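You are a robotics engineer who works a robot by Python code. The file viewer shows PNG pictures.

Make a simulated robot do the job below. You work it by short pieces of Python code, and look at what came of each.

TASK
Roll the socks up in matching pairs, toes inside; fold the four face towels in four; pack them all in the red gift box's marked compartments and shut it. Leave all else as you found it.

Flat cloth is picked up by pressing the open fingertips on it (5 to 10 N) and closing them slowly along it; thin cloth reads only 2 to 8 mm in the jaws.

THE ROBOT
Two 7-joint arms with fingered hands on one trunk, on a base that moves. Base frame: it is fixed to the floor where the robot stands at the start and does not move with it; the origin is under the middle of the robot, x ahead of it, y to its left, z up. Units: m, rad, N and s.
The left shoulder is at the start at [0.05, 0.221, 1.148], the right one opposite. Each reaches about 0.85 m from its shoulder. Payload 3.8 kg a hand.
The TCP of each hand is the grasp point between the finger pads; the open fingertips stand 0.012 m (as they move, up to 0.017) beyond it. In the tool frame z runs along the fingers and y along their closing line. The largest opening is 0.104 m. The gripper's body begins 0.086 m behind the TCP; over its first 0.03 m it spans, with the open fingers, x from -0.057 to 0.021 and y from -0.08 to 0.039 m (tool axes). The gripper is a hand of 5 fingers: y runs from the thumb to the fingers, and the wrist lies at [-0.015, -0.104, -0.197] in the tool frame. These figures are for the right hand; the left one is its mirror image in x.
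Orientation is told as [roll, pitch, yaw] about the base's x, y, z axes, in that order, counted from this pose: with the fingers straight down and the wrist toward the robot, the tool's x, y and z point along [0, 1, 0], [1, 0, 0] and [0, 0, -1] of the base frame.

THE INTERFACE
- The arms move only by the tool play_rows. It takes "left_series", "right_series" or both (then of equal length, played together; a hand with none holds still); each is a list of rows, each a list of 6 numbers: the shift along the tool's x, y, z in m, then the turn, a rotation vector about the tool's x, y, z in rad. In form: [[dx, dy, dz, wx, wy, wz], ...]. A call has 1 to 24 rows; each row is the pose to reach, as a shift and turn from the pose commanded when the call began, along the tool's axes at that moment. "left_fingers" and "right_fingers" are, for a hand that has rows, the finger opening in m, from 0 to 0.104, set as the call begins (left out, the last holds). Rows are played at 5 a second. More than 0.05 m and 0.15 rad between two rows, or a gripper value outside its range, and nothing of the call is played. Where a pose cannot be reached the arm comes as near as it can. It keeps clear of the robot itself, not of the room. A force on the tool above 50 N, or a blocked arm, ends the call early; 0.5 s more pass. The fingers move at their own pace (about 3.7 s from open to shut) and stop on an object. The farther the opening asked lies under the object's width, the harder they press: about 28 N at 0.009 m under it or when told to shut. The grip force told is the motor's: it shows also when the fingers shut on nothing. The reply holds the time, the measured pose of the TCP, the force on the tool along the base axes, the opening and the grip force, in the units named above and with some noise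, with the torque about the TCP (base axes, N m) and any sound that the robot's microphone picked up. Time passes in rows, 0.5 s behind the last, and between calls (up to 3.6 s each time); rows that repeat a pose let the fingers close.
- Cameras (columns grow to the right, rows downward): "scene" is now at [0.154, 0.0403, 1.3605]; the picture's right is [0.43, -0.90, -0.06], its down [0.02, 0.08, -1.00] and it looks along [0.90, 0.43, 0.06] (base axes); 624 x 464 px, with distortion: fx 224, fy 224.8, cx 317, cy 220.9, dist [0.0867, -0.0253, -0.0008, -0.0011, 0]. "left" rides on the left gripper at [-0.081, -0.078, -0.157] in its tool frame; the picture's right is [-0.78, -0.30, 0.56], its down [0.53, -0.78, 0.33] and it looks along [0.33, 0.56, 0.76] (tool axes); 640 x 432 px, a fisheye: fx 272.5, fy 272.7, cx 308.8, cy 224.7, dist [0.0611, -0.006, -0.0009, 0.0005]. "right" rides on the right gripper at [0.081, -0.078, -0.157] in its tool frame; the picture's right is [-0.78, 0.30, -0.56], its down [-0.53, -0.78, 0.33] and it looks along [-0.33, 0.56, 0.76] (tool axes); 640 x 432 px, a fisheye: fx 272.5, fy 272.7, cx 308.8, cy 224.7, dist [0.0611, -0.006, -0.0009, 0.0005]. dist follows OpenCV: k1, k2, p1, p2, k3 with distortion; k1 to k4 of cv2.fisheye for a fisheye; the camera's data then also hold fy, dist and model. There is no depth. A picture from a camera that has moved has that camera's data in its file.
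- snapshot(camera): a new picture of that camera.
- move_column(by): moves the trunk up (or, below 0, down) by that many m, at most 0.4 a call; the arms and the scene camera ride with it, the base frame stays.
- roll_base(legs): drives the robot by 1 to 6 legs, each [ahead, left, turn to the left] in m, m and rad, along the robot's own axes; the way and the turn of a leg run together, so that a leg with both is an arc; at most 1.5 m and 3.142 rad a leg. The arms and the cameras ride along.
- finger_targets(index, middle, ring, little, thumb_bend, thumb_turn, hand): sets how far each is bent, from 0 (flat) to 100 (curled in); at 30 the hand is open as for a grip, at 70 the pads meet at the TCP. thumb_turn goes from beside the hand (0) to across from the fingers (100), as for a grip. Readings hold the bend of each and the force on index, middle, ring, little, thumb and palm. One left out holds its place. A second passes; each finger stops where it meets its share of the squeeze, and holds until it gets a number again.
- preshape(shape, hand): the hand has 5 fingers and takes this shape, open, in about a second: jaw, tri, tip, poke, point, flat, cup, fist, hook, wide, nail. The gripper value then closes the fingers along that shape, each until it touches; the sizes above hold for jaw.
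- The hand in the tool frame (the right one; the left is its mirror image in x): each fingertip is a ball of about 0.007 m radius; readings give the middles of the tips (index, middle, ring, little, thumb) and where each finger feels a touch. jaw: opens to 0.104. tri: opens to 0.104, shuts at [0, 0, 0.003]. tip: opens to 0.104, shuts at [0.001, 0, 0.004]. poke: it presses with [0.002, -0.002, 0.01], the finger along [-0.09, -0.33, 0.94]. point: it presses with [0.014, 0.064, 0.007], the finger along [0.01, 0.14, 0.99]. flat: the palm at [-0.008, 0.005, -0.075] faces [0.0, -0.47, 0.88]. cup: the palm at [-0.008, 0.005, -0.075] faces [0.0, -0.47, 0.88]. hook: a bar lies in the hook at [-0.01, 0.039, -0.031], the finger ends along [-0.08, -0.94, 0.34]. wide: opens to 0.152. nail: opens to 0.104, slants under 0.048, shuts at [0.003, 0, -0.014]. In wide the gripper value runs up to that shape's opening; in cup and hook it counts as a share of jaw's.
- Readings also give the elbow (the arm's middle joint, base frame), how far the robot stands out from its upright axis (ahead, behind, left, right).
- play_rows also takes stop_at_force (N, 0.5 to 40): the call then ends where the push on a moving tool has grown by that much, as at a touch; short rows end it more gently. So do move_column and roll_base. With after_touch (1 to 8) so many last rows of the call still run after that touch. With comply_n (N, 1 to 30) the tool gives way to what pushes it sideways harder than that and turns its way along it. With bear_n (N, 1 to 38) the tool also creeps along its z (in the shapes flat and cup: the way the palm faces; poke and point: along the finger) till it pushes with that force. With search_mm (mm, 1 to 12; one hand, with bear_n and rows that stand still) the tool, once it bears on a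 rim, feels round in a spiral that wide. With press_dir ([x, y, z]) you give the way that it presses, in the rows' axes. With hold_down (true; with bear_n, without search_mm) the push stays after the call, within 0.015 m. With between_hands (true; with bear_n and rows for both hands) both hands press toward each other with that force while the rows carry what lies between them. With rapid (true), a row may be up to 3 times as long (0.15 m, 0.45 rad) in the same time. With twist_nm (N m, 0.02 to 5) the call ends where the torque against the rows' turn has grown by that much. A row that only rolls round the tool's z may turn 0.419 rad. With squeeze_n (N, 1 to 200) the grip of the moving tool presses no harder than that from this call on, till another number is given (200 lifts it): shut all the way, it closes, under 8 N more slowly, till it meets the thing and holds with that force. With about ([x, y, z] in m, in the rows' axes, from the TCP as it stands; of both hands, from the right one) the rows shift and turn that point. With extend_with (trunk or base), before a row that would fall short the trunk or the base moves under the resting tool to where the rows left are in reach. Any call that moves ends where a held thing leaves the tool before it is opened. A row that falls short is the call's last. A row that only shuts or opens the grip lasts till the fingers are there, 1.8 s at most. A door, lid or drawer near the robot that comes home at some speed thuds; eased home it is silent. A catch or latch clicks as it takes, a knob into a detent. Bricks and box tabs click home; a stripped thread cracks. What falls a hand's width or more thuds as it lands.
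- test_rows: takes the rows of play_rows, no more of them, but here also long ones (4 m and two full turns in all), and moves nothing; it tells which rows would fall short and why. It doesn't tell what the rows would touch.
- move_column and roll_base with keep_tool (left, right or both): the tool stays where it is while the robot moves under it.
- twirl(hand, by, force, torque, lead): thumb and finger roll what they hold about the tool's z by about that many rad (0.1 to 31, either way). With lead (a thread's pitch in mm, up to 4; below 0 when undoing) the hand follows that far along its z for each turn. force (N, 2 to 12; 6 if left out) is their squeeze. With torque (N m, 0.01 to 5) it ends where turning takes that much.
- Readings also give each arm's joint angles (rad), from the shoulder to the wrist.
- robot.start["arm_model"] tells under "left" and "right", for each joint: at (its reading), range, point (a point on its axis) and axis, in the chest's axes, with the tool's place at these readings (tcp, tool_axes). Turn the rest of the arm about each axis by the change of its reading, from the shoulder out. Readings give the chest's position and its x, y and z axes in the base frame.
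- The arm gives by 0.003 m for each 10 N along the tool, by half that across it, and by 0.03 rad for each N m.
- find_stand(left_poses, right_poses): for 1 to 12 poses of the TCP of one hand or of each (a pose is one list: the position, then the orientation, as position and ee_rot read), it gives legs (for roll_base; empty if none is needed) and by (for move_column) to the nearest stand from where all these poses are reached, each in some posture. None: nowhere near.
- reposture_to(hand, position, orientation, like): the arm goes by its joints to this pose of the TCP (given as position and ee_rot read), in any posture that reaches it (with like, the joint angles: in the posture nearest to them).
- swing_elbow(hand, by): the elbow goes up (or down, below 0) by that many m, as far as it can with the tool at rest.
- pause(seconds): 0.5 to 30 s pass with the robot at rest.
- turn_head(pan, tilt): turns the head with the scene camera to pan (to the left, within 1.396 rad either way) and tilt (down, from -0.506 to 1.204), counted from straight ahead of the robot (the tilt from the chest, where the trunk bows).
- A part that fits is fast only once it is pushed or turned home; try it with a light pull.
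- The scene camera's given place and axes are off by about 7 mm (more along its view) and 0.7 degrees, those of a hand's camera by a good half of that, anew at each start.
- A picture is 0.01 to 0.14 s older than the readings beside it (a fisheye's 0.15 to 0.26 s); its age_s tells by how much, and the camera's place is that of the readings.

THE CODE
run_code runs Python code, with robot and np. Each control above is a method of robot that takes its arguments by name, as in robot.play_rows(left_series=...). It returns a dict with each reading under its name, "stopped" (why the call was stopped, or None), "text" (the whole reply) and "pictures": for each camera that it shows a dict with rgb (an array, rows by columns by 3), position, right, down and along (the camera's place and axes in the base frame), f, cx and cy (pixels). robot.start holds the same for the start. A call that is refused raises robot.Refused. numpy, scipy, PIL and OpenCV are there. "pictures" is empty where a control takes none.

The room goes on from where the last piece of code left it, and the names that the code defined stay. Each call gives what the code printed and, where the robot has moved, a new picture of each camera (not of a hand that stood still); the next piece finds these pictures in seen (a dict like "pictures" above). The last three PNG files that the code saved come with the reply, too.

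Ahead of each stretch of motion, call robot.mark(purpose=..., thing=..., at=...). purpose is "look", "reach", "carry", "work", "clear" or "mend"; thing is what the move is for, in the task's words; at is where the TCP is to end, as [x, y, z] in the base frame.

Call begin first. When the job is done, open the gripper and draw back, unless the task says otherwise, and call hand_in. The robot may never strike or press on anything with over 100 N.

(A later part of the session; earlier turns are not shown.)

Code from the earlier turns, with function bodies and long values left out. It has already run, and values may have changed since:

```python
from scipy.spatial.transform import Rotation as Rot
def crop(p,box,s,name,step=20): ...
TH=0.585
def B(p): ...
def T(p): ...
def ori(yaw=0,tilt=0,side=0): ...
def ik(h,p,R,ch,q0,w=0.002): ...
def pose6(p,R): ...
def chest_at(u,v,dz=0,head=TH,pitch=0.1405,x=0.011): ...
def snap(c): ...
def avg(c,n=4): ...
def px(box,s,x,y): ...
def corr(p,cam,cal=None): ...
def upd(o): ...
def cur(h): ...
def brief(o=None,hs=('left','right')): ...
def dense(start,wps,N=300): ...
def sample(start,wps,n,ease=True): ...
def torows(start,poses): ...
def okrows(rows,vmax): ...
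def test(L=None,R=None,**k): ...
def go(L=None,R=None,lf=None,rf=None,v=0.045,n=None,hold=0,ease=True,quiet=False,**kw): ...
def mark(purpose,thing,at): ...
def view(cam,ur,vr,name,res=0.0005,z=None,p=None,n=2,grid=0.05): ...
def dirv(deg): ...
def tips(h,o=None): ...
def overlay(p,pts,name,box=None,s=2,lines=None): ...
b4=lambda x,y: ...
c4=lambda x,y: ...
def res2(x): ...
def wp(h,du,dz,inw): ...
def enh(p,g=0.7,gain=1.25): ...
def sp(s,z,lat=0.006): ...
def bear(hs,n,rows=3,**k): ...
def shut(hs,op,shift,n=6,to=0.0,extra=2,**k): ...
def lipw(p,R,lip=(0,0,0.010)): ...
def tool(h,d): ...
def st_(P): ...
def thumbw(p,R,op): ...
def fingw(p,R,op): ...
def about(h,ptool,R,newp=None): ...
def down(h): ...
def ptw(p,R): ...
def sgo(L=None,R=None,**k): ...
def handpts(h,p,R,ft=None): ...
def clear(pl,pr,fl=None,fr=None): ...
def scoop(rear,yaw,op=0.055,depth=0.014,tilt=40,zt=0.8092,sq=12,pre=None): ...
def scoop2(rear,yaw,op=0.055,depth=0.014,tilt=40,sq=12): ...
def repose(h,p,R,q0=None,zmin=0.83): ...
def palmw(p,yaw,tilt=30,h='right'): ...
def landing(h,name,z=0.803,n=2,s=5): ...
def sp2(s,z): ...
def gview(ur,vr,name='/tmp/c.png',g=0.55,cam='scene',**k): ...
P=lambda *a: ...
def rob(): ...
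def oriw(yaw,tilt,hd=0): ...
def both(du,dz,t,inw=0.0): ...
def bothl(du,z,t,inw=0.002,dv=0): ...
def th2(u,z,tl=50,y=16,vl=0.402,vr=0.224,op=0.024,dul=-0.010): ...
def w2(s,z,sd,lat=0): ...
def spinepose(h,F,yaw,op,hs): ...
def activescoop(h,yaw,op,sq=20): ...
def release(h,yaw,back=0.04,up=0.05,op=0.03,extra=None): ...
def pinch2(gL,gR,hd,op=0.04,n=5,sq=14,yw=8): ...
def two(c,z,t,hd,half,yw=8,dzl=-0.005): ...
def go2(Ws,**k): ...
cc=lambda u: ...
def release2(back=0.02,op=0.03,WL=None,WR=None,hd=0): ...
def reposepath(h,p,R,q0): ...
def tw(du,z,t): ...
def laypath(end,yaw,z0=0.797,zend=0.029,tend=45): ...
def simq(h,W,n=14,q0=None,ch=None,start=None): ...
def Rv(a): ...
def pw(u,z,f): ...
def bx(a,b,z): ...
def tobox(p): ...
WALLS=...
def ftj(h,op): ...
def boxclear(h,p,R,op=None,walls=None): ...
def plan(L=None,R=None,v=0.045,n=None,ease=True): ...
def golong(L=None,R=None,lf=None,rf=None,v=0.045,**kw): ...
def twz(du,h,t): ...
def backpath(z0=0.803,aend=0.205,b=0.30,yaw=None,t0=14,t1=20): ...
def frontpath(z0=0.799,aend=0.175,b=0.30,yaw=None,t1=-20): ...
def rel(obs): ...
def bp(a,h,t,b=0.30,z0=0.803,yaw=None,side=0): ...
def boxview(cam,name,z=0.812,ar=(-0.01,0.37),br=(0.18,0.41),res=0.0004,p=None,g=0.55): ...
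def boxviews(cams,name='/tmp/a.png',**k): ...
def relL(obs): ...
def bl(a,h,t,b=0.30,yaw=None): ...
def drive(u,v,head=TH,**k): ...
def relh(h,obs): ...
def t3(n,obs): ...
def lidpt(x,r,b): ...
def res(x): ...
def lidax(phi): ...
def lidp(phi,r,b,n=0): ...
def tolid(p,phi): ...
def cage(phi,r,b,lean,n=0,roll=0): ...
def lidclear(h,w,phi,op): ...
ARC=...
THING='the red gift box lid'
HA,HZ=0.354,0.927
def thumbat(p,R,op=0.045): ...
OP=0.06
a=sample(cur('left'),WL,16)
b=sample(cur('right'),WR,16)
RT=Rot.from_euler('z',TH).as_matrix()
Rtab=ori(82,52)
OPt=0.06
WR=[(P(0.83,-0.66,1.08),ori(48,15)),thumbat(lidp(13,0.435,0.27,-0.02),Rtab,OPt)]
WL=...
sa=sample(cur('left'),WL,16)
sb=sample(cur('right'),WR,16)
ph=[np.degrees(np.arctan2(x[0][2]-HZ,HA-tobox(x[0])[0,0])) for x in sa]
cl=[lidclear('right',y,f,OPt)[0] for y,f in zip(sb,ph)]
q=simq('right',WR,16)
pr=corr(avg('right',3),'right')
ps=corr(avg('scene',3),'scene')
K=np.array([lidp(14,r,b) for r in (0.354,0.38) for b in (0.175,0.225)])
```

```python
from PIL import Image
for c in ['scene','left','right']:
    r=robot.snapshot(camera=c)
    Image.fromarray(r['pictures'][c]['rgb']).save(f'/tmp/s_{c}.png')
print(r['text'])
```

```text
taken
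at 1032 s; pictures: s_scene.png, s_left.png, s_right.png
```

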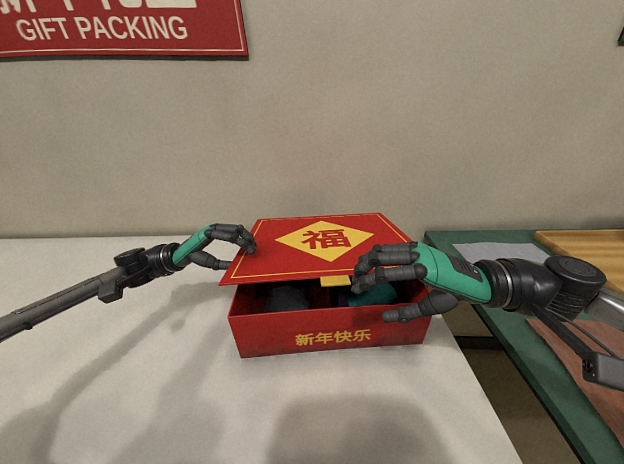

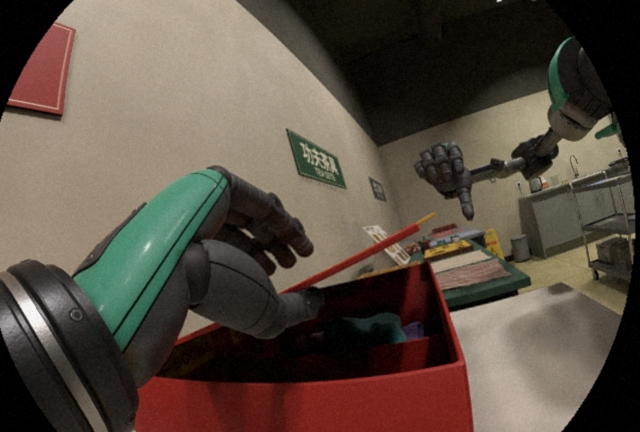

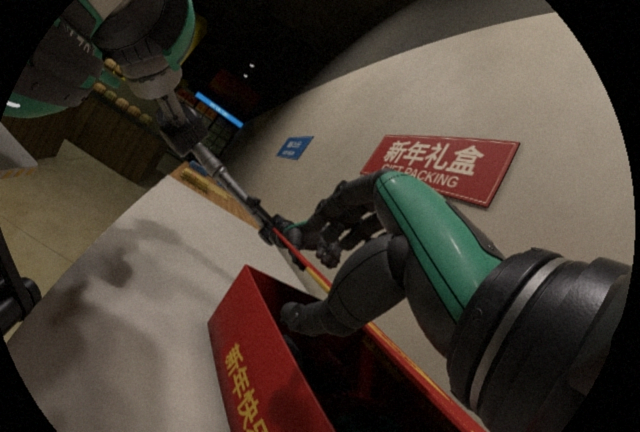

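```python
brief()
print(tolid(tips('right'),13).round(3)); print(tolid(tips('left'),13).round(3))
print(WALLS)
```

```text
t 1031.9 stopped: None
  left [ 0.9681 -0.2423  0.9983] yaw -57 z [-0.05 -0.91 -0.41] F [ 0.5  0.6 -2.3] open 0.0216 grip 0.0 ff [0.0, 0.0, 0.0, 0.0, 1.9, 0.0] q [ 0.96  1.12 -1.05  1.44  0.04  1.16  1.51]
  right [ 0.8301 -0.4745  1.0362] yaw 82 z [ 0.1   0.78 -0.61] F [ 0.4 -0.9  0.8] open 0.0588 grip 0.1 ff [0.0, 0.0, 0.0, 0.0, 0.0, 0.0] q [ 0.99  1.22 -1.02  2.09  2.85 -0.73 -1.54]
   > left_touch: [-, -, -, -, [-0.0014, -0.0209, -0.0226]]
   > left joints allow a turn about the tool's z of: [4.712, -1.047]
   > right joints allow a turn about the tool's z of: [0.698, -2.618]
[[ 0.445  0.225  0.038]
 [ 0.428  0.227  0.041]
 [ 0.413  0.234  0.047]
 [ 0.402  0.243  0.058]
 [ 0.435  0.271 -0.021]]
[[ 0.286  0.039  0.023]
 [ 0.269  0.039  0.023]
 [ 0.252  0.036  0.025]
 [ 0.237  0.025  0.031]
 [ 0.28   0.023 -0.01 ]]
[((0, 0, 0.79), (0.004, 0.402, 0.929)), ((0.361, 0, 0.79), (0.365, 0.402, 0.929)), ((0, 0, 0.79), (0.365, 0.004, 0.929)), ((0, 0.398, 0.79), (0.365, 0.402, 0.929)), ((0, 0.199, 0.79), (0.365, 0.203, 0.858)), ((0.365, 0, 0.929), (0.42, 0.402, 1.3))]
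at 1032 s; pictures: none, as the robot has not moved
```

```python
S=avg('scene');Lc=avg('left');Rc_=avg('right')
pts=np.array([lidp(13,0.354,0),lidp(13,0.354,0.402),lidp(13,0.38,0.175),lidp(13,0.38,0.225),lidp(13,0.354,0.175),lidp(13,0.354,0.225),bx(0,0,0.928),bx(0,0.402,0.928),tips('right')[4]])
overlay(S,pts,'/tmp/o1.png',(200,200,460,370),4)
overlay(Lc,pts,'/tmp/o2.png',(300,130,540,400),4)
overlay(Rc_,pts,'/tmp/o3.png',(200,180,500,432),4)
```

```text
at 1032 s; pictures: o1.png, o2.png, o3.png
```

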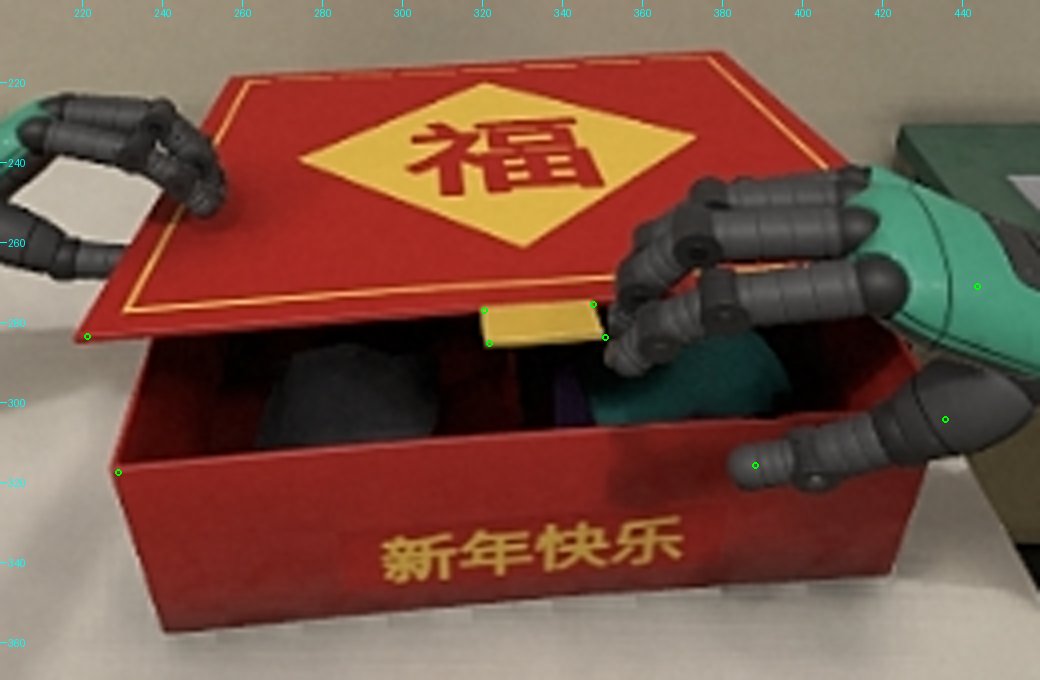

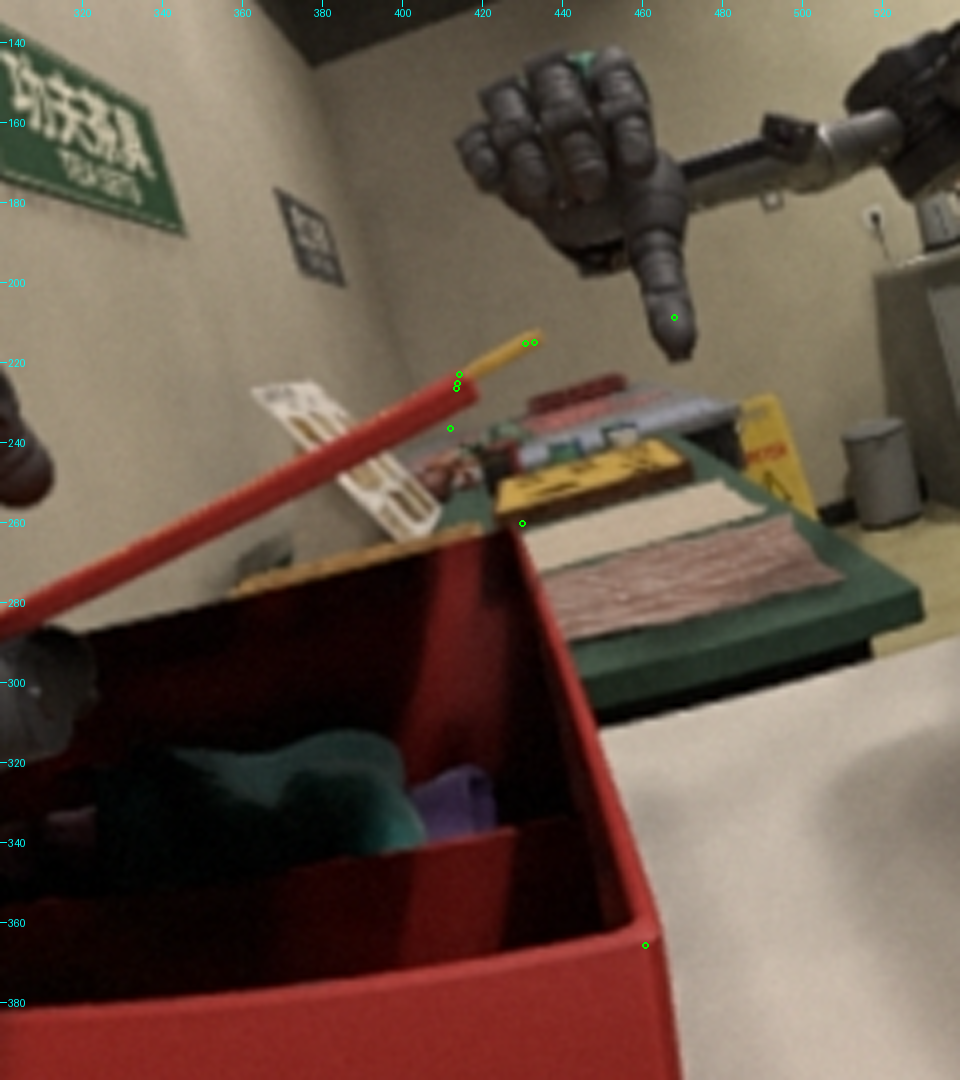

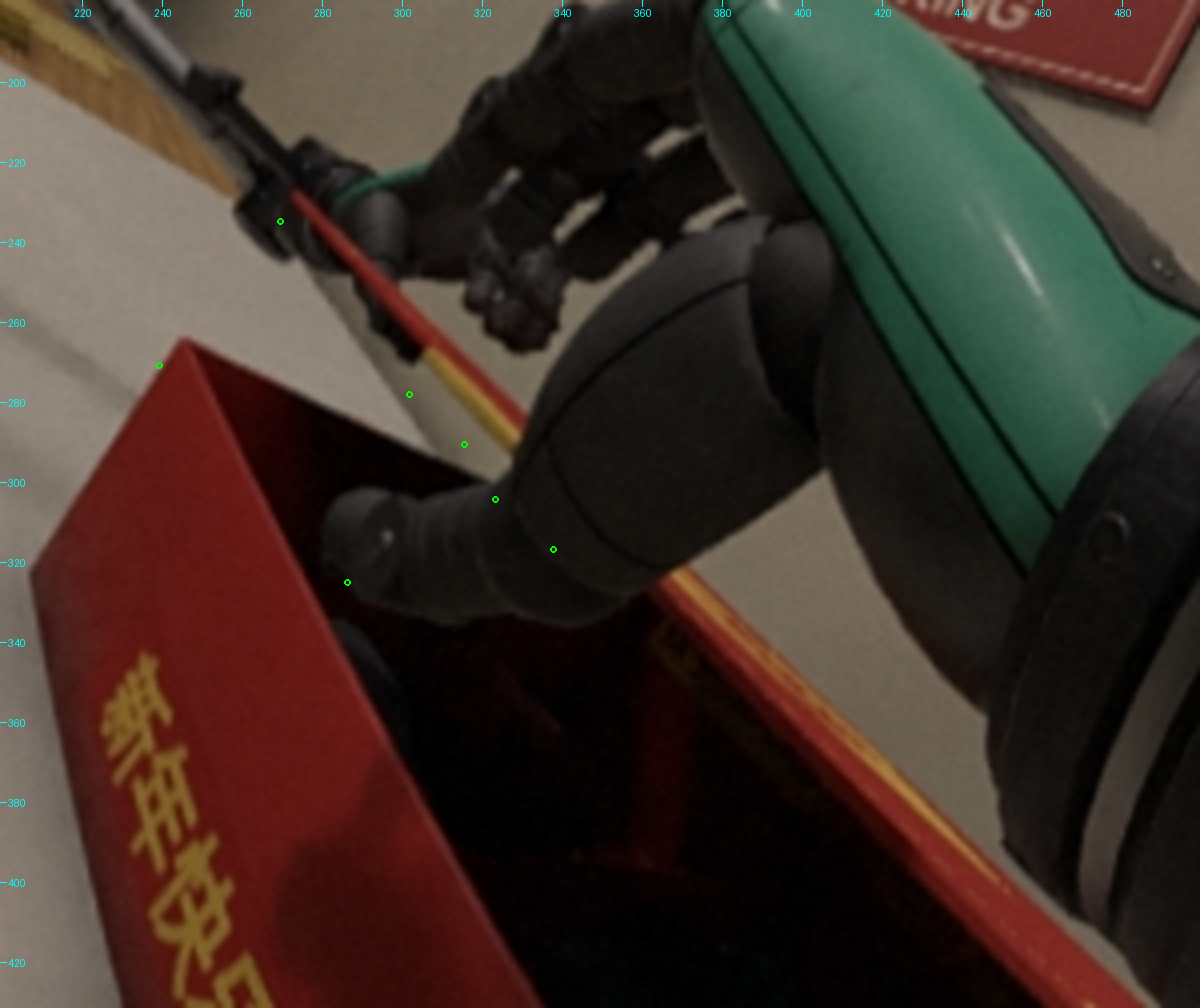

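```python
W=[thumbat(lidp(13,0.40,0.245,-0.024),Rtab,OPt),thumbat(lidp(13,0.371,0.206,-0.016),Rtab,OPt)]
for w in sample(cur('right'),W,8,False):
    A,r_=handpts('right',*w,ftj('right',OPt));Q=tolid(A,13)
    d=np.linalg.norm(np.maximum(0,np.maximum(np.array([0.35,0.175,-0.001])-Q,Q-np.array([0.384,0.225,0.002]))),axis=1)-r_
    print(lidclear('right',w,13,OPt),'tab',d.min().round(3),d.argmin()//6,boxclear('right',*w,OPt,WALLS[:5]))
test(R=W)
for phi,r,n in [(14,0.371,-0.008),(10,0.371,-0.008),(6,0.372,-0.008),(3,0.373,-0.008),(0,0.374,-0.008),(0,0.374,-0.013)]:
    w=thumbat(lidp(phi,r,0.206,n),Rtab,OPt)
    print(phi,lidclear('right',w,phi,OPt),boxclear('right',*w,OPt,WALLS[:5]),tobox(lidp(phi,r,0.206,n)).round(3))
print(T(Rtab[:,0]).round(2),T(Rtab[:,1]).round(2),T(Rtab[:,2]).round(2))
```

```text
(0.052, 9, 'wall', 0.894) tab 0.036 9 (0.086, 0, 14)
(0.044, 9, 'wall', 0.903) tab 0.032 9 (0.077, 0, 14)
(0.038, 9, 'wall', 0.91) tab 0.027 6 (0.069, 0, 14)
(0.035, 14, 'wall', 0.918) tab 0.021 14 (0.065, 0, 14)
(0.028, 14, 'wall', 0.925) tab 0.013 14 (0.061, 0, 14)
(0.021, 14, 'wall', 0.931) tab 0.008 14 (0.058, 0, 14)
(0.015, 14, 'wall', 0.938) tab 0.002 14 (0.056, 0, 14)
(0.009, 14, 'wall', 0.943) tab -0.003 14 (0.056, 0, 14)
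3 rows: every row is in reach
right fingertips at the last pose, as now bent (base frame): [[0.948, 0.174, 1.053], [0.964, 0.181, 1.053], [0.98, 0.186, 1.056], [0.997, 0.185, 1.065], [0.974, 0.134, 0.994]]
14 (0.004, 14, 'wall', 0.946) (0.069, 0, 14) [[-0.008  0.206  1.009]]
10 (0.004, 14, 'wall', 0.942) (0.045, 0, 14) [[-0.013  0.206  0.984]]
6 (0.005, 14, 'wall', 0.938) (0.022, 0, 14) [[-0.017  0.206  0.958]]
3 (0.006, 14, 'wall', 0.935) (0.01, 0, 14) [[-0.019  0.206  0.939]]
0 (0.007, 14, 'wall', 0.934) (0.009, 0, 14) [[-0.02   0.206  0.919]]
0 (0.009, 14, 'wall', 0.934) (0.009, 0, 14) [[-0.02   0.206  0.914]]
[-0.99  0.14  0.  ] [0.09 0.61 0.79] [ 0.11  0.78 -0.62]
at 1032 s; pictures: scene
```

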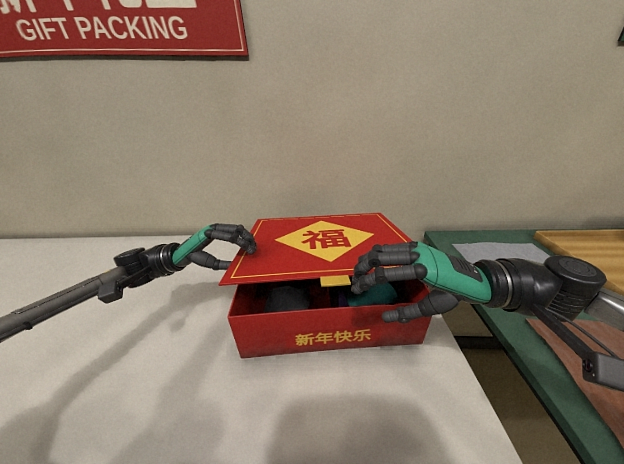

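```python
W=[thumbat(lidp(13,0.40,0.25,-0.027),Rtab,OPt),thumbat(lidp(13,0.372,0.21,-0.018),Rtab,OPt)]
mark('reach',THING,W[-1][0])
o=sgo(R=W,v=0.018,stop_at_force=5)
S=avg('scene');Lc=avg('left');Rc_=avg('right')
pts=np.array([lidp(13,0.38,0.175),lidp(13,0.38,0.225),lidp(13,0.354,0.175),lidp(13,0.354,0.225),tips('right')[4]])
overlay(S,pts,'/tmp/o1.png',(200,200,460,370),4)
overlay(Lc,pts,'/tmp/o2.png',(300,130,540,400),4)
overlay(Rc_,pts,'/tmp/o3.png',(200,180,500,432),4)
brief()
```

```text
t 1036.1 stopped: None
  right [ 0.8876 -0.4094  1.0245] yaw 82 z [ 0.11  0.78 -0.62] F [ 0.2 -0.8  0.8] open 0.0588 grip 0.0 ff [0.1, 0.0, 0.0, 0.1, 0.0, 0.1] q [ 0.96  0.86 -0.94  1.89  2.48 -0.7  -1.29]
   > left_touch: [-, -, -, -, [-0.0018, -0.021, -0.0232]]
   > right joints allow a turn about the tool's z of: [0.698, -2.443]
t 1036.1 stopped: None
  left [ 0.9684 -0.2422  0.9985] yaw -57 z [-0.05 -0.91 -0.41] F [-0.8  1.  -2.2] open 0.0214 grip 0.0 ff [0.0, 0.0, 0.0, 0.0, 1.9, 0.0] q [ 0.96  1.12 -1.05  1.44  0.04  1.16  1.51]
  right [ 0.8876 -0.4094  1.0245] yaw 82 z [ 0.11  0.78 -0.62] F [ 0.2 -0.8  0.8] open 0.0588 grip 0.0 ff [0.1, 0.0, 0.0, 0.1, 0.0, 0.1] q [ 0.96  0.86 -0.94  1.89  2.48 -0.7  -1.29]
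   > left_touch: [-, -, -, -, [-0.0018, -0.021, -0.0232]]
   > right joints allow a turn about the tool's z of: [0.698, -2.443]
at 1036 s; pictures: scene, right, o1.png, o2.png, o3.png
```

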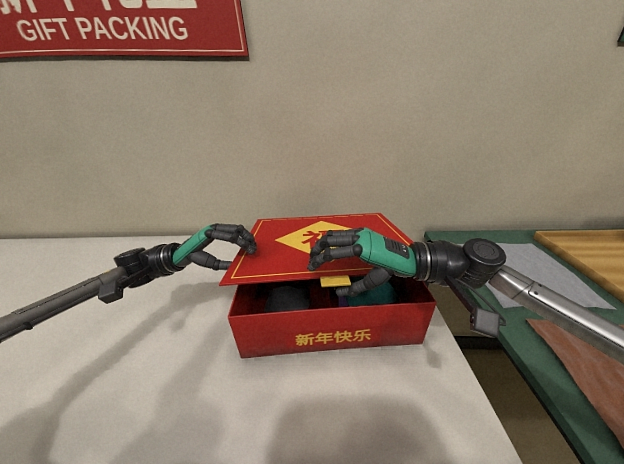

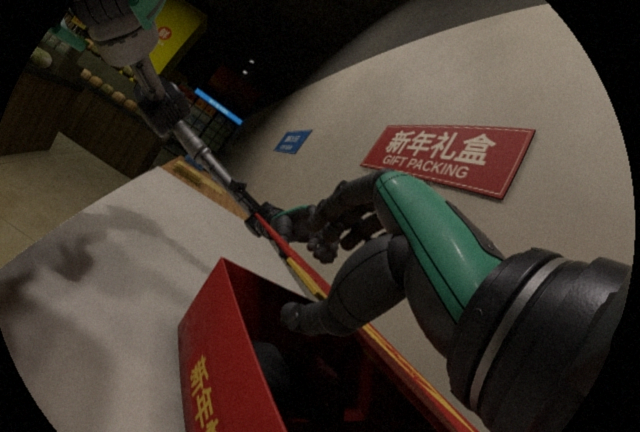

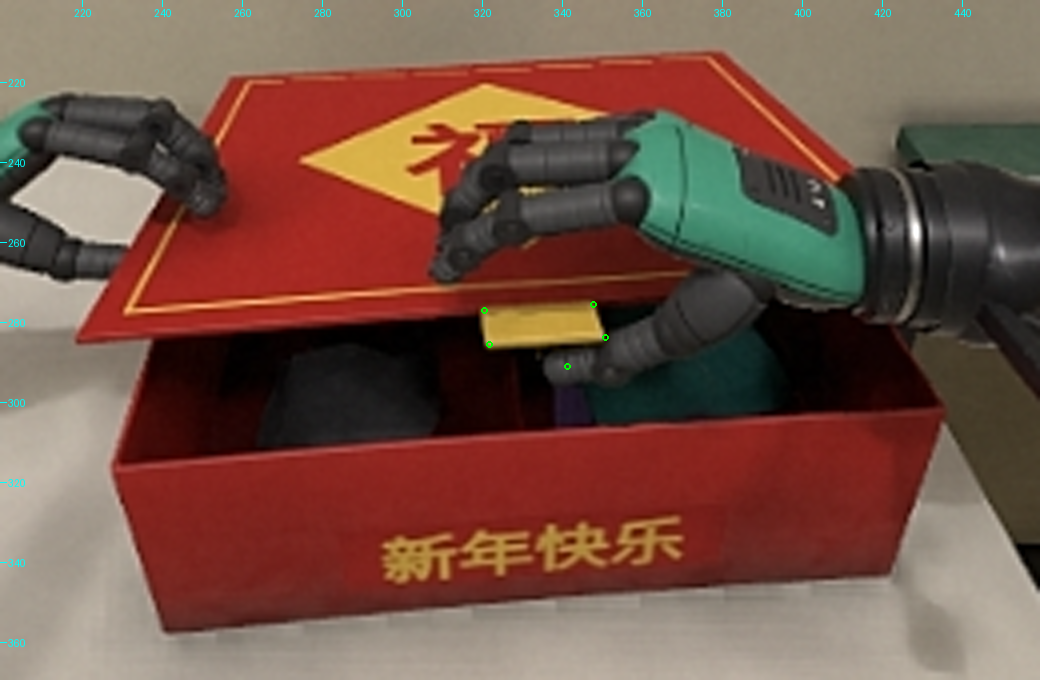

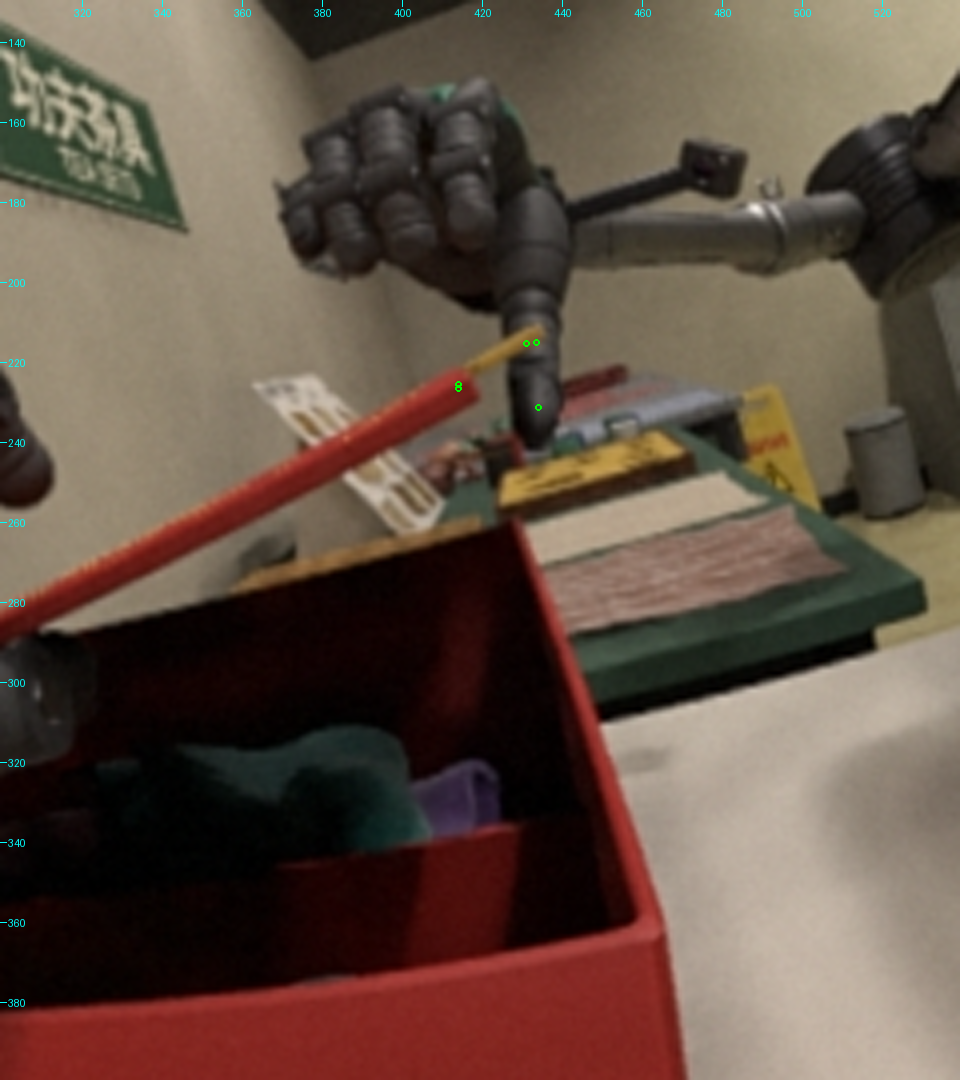

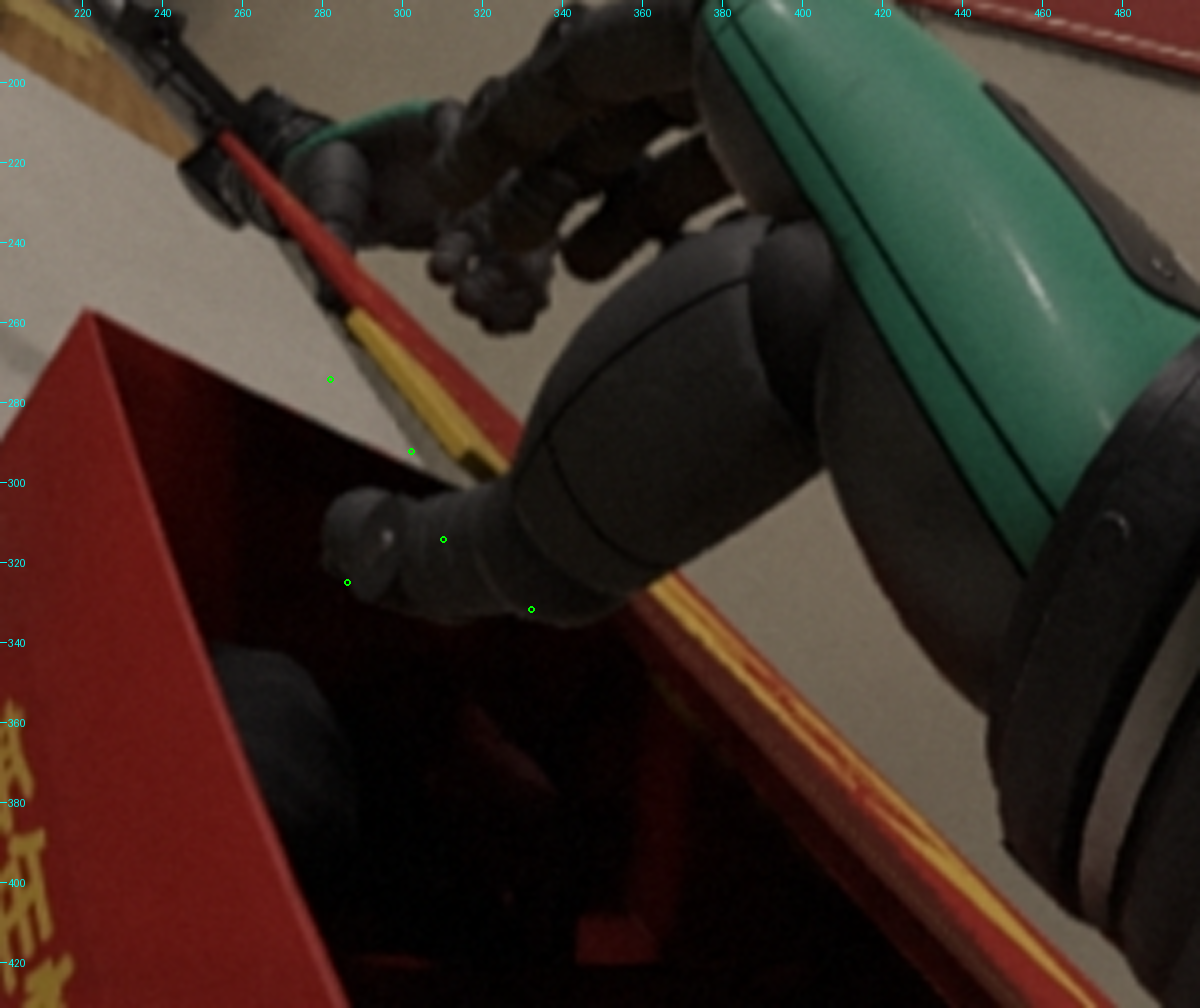

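```python
W=[thumbat(lidp(13,0.370,0.208,-0.002),Rtab,OPt)]
mark('work',THING,W[-1][0])
o=sgo(R=W,v=0.006,stop_at_force=6)
S=avg('scene');Lc=avg('left');Rc_=avg('right')
crop(S,(200,200,460,370),4,'/tmp/o1.png')
crop(Lc,(260,130,540,400),4,'/tmp/o2.png')
brief()
```

```text
t 1037.4 stopped: None
  right [ 0.893  -0.4085  1.0389] yaw 82 z [ 0.11  0.78 -0.62] F [-0.4 -2.5 -0.6] open 0.0608 grip 0.1 ff [0.1, 0.0, 0.1, 0.0, 2.0, 0.1] q [ 1.    0.84 -0.94  1.88  2.47 -0.7  -1.25]
   > right_touch: [-, -, -, -, [0.0005, -0.0368, -0.0207]]
   > right joints allow a turn about the tool's z of: [0.698, -2.443]
t 1037.4 stopped: None
  left [ 0.9684 -0.2429  0.9992] yaw -57 z [-0.05 -0.91 -0.41] F [-0.3  0.4 -0.3] open 0.0222 grip 0.1 ff [0.0, 0.0, 0.1, 0.1, 0.0, 0.0] q [ 0.96  1.12 -1.05  1.44  0.04  1.16  1.51]
  right [ 0.893  -0.4085  1.0389] yaw 82 z [ 0.11  0.78 -0.62] F [-0.4 -2.5 -0.6] open 0.0608 grip 0.1 ff [0.1, 0.0, 0.1, 0.0, 2.0, 0.1] q [ 1.    0.84 -0.94  1.88  2.47 -0.7  -1.25]
   > right_touch: [-, -, -, -, [0.0005, -0.0368, -0.0207]]
   > right joints allow a turn about the tool's z of: [0.698, -2.443]
at 1037 s; pictures: scene, right, o1.png, o2.png
```

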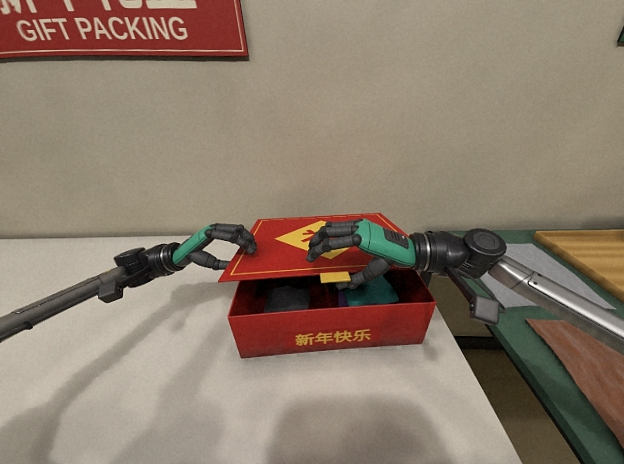

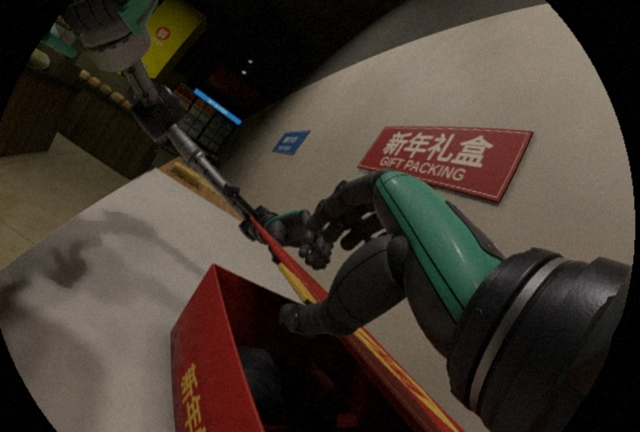

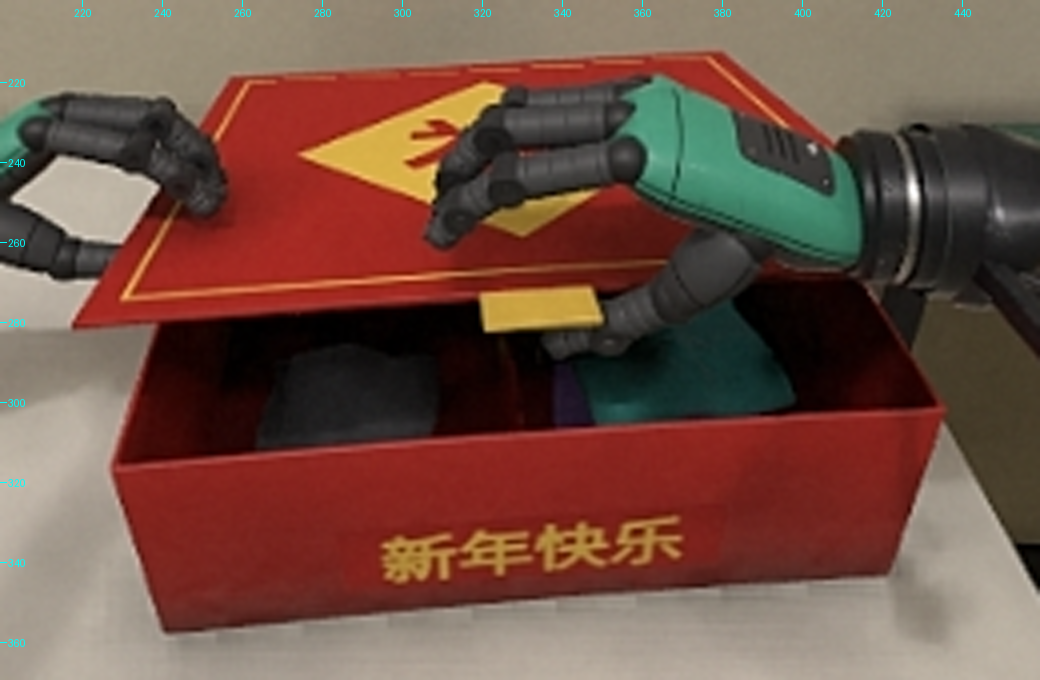

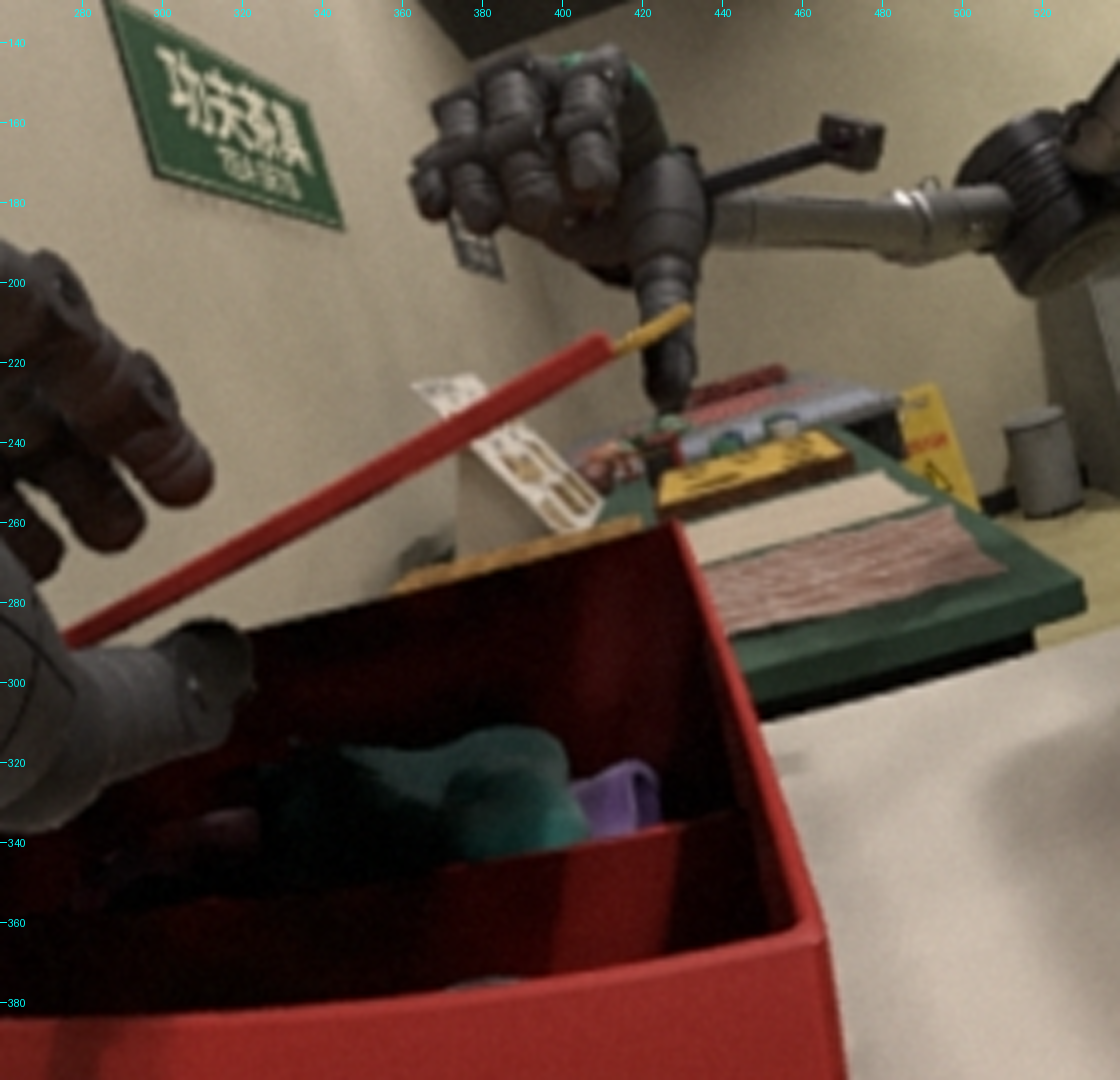

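```python
Wl=[cage(15,0.28,-0.02,-25,-0.001),cage(15,0.29,-0.07,-25,0.003)]
pl,Rl=Wl[-1]
Wl.append((pl+np.array([-0.07,0.06,0.04]),Rl))
for w in sample(cur('left'),Wl,10,False):
    print(lidclear('left',w,14.2,0.022),boxclear('left',*w,0.022,WALLS[:5]),w[0].round(3))
test(L=Wl)
print(simq('left',Wl,6).round(2))
```

```text
(0.001, 14, 'wall', 1.039) (0.042, 2, 14) [ 0.968 -0.223  0.999]
(0.005, 6, 'wall', 1.037) (0.044, 2, 14) [ 0.966 -0.203  0.999]
(0.016, 6, 'wall', 1.034) (0.053, 2, 14) [ 0.963 -0.183  0.999]
(0.035, 6, 'wall', 1.03) (0.069, 2, 14) [ 0.959 -0.162  1.001]
(0.052, 6, 'wall', 1.024) (0.085, 2, 14) [ 0.953 -0.145  1.005]
(0.068, 6, 'wall', 1.016) (0.1, 2, 14) [ 0.944 -0.13   1.01 ]
(0.083, 6, 'wall', 1.004) (0.115, 2, 14) [ 0.933 -0.116  1.016]
(0.097, 6, 'wall', 0.99) (0.131, 2, 14) [ 0.919 -0.104  1.024]
(0.109, 6, 'wall', 0.973) (0.146, 2, 14) [ 0.902 -0.093  1.034]
(0.12, 6, 'wall', 0.954) (0.16, 0, 14) [ 0.883 -0.085  1.045]
7 rows: every row is in reach
left fingertips at the last pose, as now bent (base frame): [[0.788, 0.407, 1.06], [0.801, 0.417, 1.055], [0.812, 0.429, 1.054], [0.818, 0.448, 1.056], [0.776, 0.418, 1.026]]
[[ 0.95  1.15 -1.05  1.38  0.06  1.24  1.52  0.  ]
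 [ 0.94  1.19 -1.04  1.33  0.07  1.32  1.52  0.  ]
 [ 0.93  1.24 -1.03  1.31  0.09  1.4   1.53  0.  ]
 [ 0.91  1.32 -1.03  1.33  0.13  1.44  1.52  0.  ]
 [ 0.88  1.43 -1.03  1.39  0.19  1.48  1.51  0.  ]
 [ 0.85  1.56 -1.06  1.5   0.26  1.5   1.47  0.  ]]
at 1037 s; pictures: scene
```

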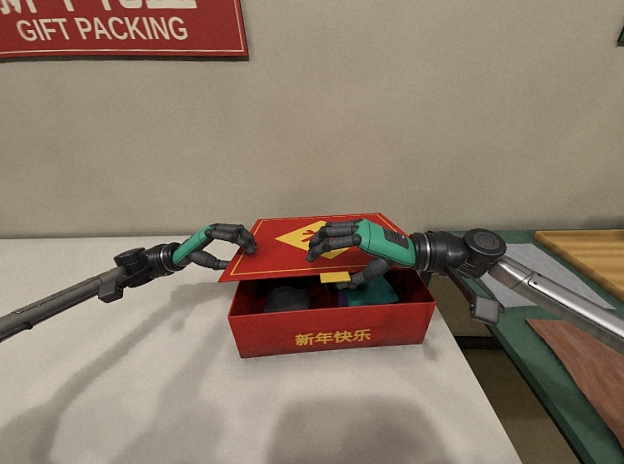

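```python
Wl[-1]=(np.array([0.90,-0.10,1.0]),Rl)
mark('clear',THING,Wl[-1][0])
o=sgo(L=Wl,v=0.025)
brief()
```

```text
t 1039.8 stopped: None
  left [ 0.8995 -0.1001  0.9997] yaw -57 z [-0.05 -0.91 -0.41] F [-0.2  0.5 -0.3] open 0.0224 grip 0.1 ff [0.1, 0.0, 0.0, 0.1, 0.0, 0.0] q [ 0.78  1.43 -1.02  1.4   0.2   1.49  1.43]
   > right_touch: [-, -, -, -, [-0.0012, -0.0358, -0.02]]
   > left joints allow a turn about the tool's z of: [0.873, -2.094]
t 1039.8 stopped: None
  left [ 0.8995 -0.1001  0.9997] yaw -57 z [-0.05 -0.91 -0.41] F [-0.2  0.5 -0.3] open 0.0224 grip 0.1 ff [0.1, 0.0, 0.0, 0.1, 0.0, 0.0] q [ 0.78  1.43 -1.02  1.4   0.2   1.49  1.43]
  right [ 0.893  -0.409   1.0391] yaw 82 z [ 0.11  0.78 -0.62] F [-0.4 -2.2 -0.5] open 0.0608 grip 0.0 ff [0.0, 0.0, 0.0, 0.1, 1.9, 0.0] q [ 1.    0.84 -0.93  1.88  2.47 -0.7  -1.25]
   > right_touch: [-, -, -, -, [-0.0012, -0.0358, -0.02]]
   > left joints allow a turn about the tool's z of: [0.873, -2.094]
at 1040 s; pictures: scene, left
```

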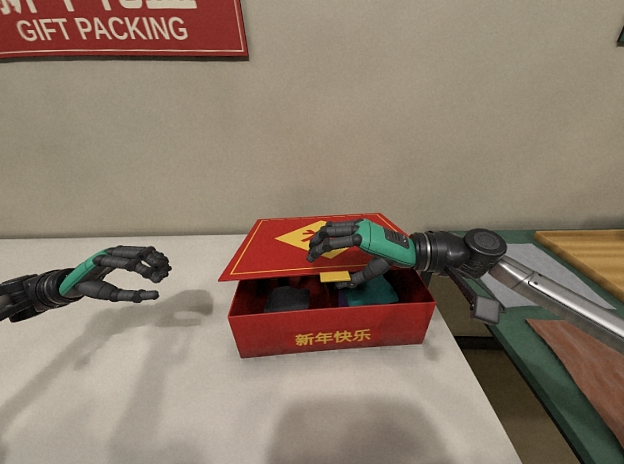

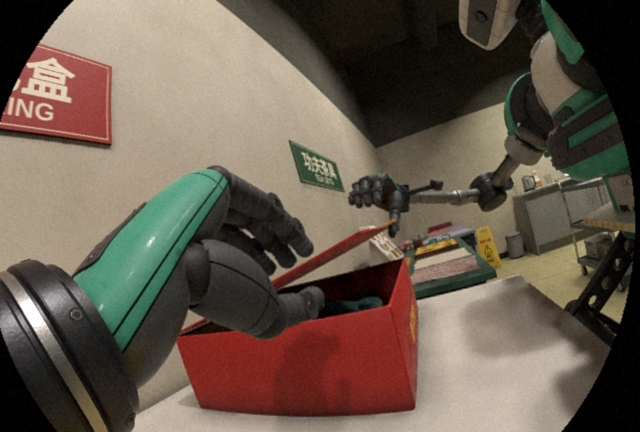

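```python
W=[thumbat(lidp(ph,r,0.208,n),Rtab,OPt) for ph,r,n in [(10,0.370,-0.010),(6,0.371,-0.010),(3,0.372,-0.010),(0,0.373,-0.011),(0,0.373,-0.019)]]
print(simq('right',W,6).round(2))
mark('work',THING,W[-1][0])
o=sgo(R=W,v=0.009,stop_at_force=7)
S=avg('scene');Lc=avg('left');Rc_=avg('right')
crop(S,(200,220,460,390),4,'/tmp/o1.png')
crop(Lc,(160,200,480,432),4,'/tmp/o2.png')
brief()
```

```text
[[ 0.96  0.84 -0.93  1.88  2.47 -0.71 -1.29  0.  ]
 [ 0.92  0.84 -0.93  1.87  2.48 -0.71 -1.34  0.  ]
 [ 0.88  0.83 -0.93  1.86  2.48 -0.72 -1.38  0.  ]
 [ 0.85  0.83 -0.93  1.85  2.48 -0.72 -1.43  0.  ]
 [ 0.81  0.82 -0.93  1.83  2.49 -0.73 -1.47  0.  ]
 [ 0.78  0.8  -0.93  1.8   2.49 -0.75 -1.51  0.  ]]
t 1044.5 stopped: None
  right [ 0.881  -0.4068  0.9395] yaw 82 z [ 0.11  0.78 -0.61] F [ 0.3 -0.8  0.7] open 0.0602 grip 0.1 ff [0.1, 0.0, 0.0, 0.0, 0.0, 0.0] q [ 0.77  0.8  -0.92  1.8   2.48 -0.74 -1.52]
   > right joints allow a turn about the tool's z of: [1.222, -2.269]
t 1044.5 stopped: None
  left [ 0.8997 -0.0998  0.9998] yaw -57 z [-0.05 -0.91 -0.41] F [ 0.1  0.2 -0.3] open 0.0224 grip 0.0 ff [0.1, 0.0, 0.0, 0.0, 0.1, 0.0] q [ 0.78  1.43 -1.02  1.41  0.2   1.49  1.43]
  right [ 0.881  -0.4068  0.9395] yaw 82 z [ 0.11  0.78 -0.61] F [ 0.3 -0.8  0.7] open 0.0602 grip 0.1 ff [0.1, 0.0, 0.0, 0.0, 0.0, 0.0] q [ 0.77  0.8  -0.92  1.8   2.48 -0.74 -1.52]
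   > right joints allow a turn about the tool's z of: [1.222, -2.269]
at 1044 s; pictures: scene, right, o1.png, o2.png
```

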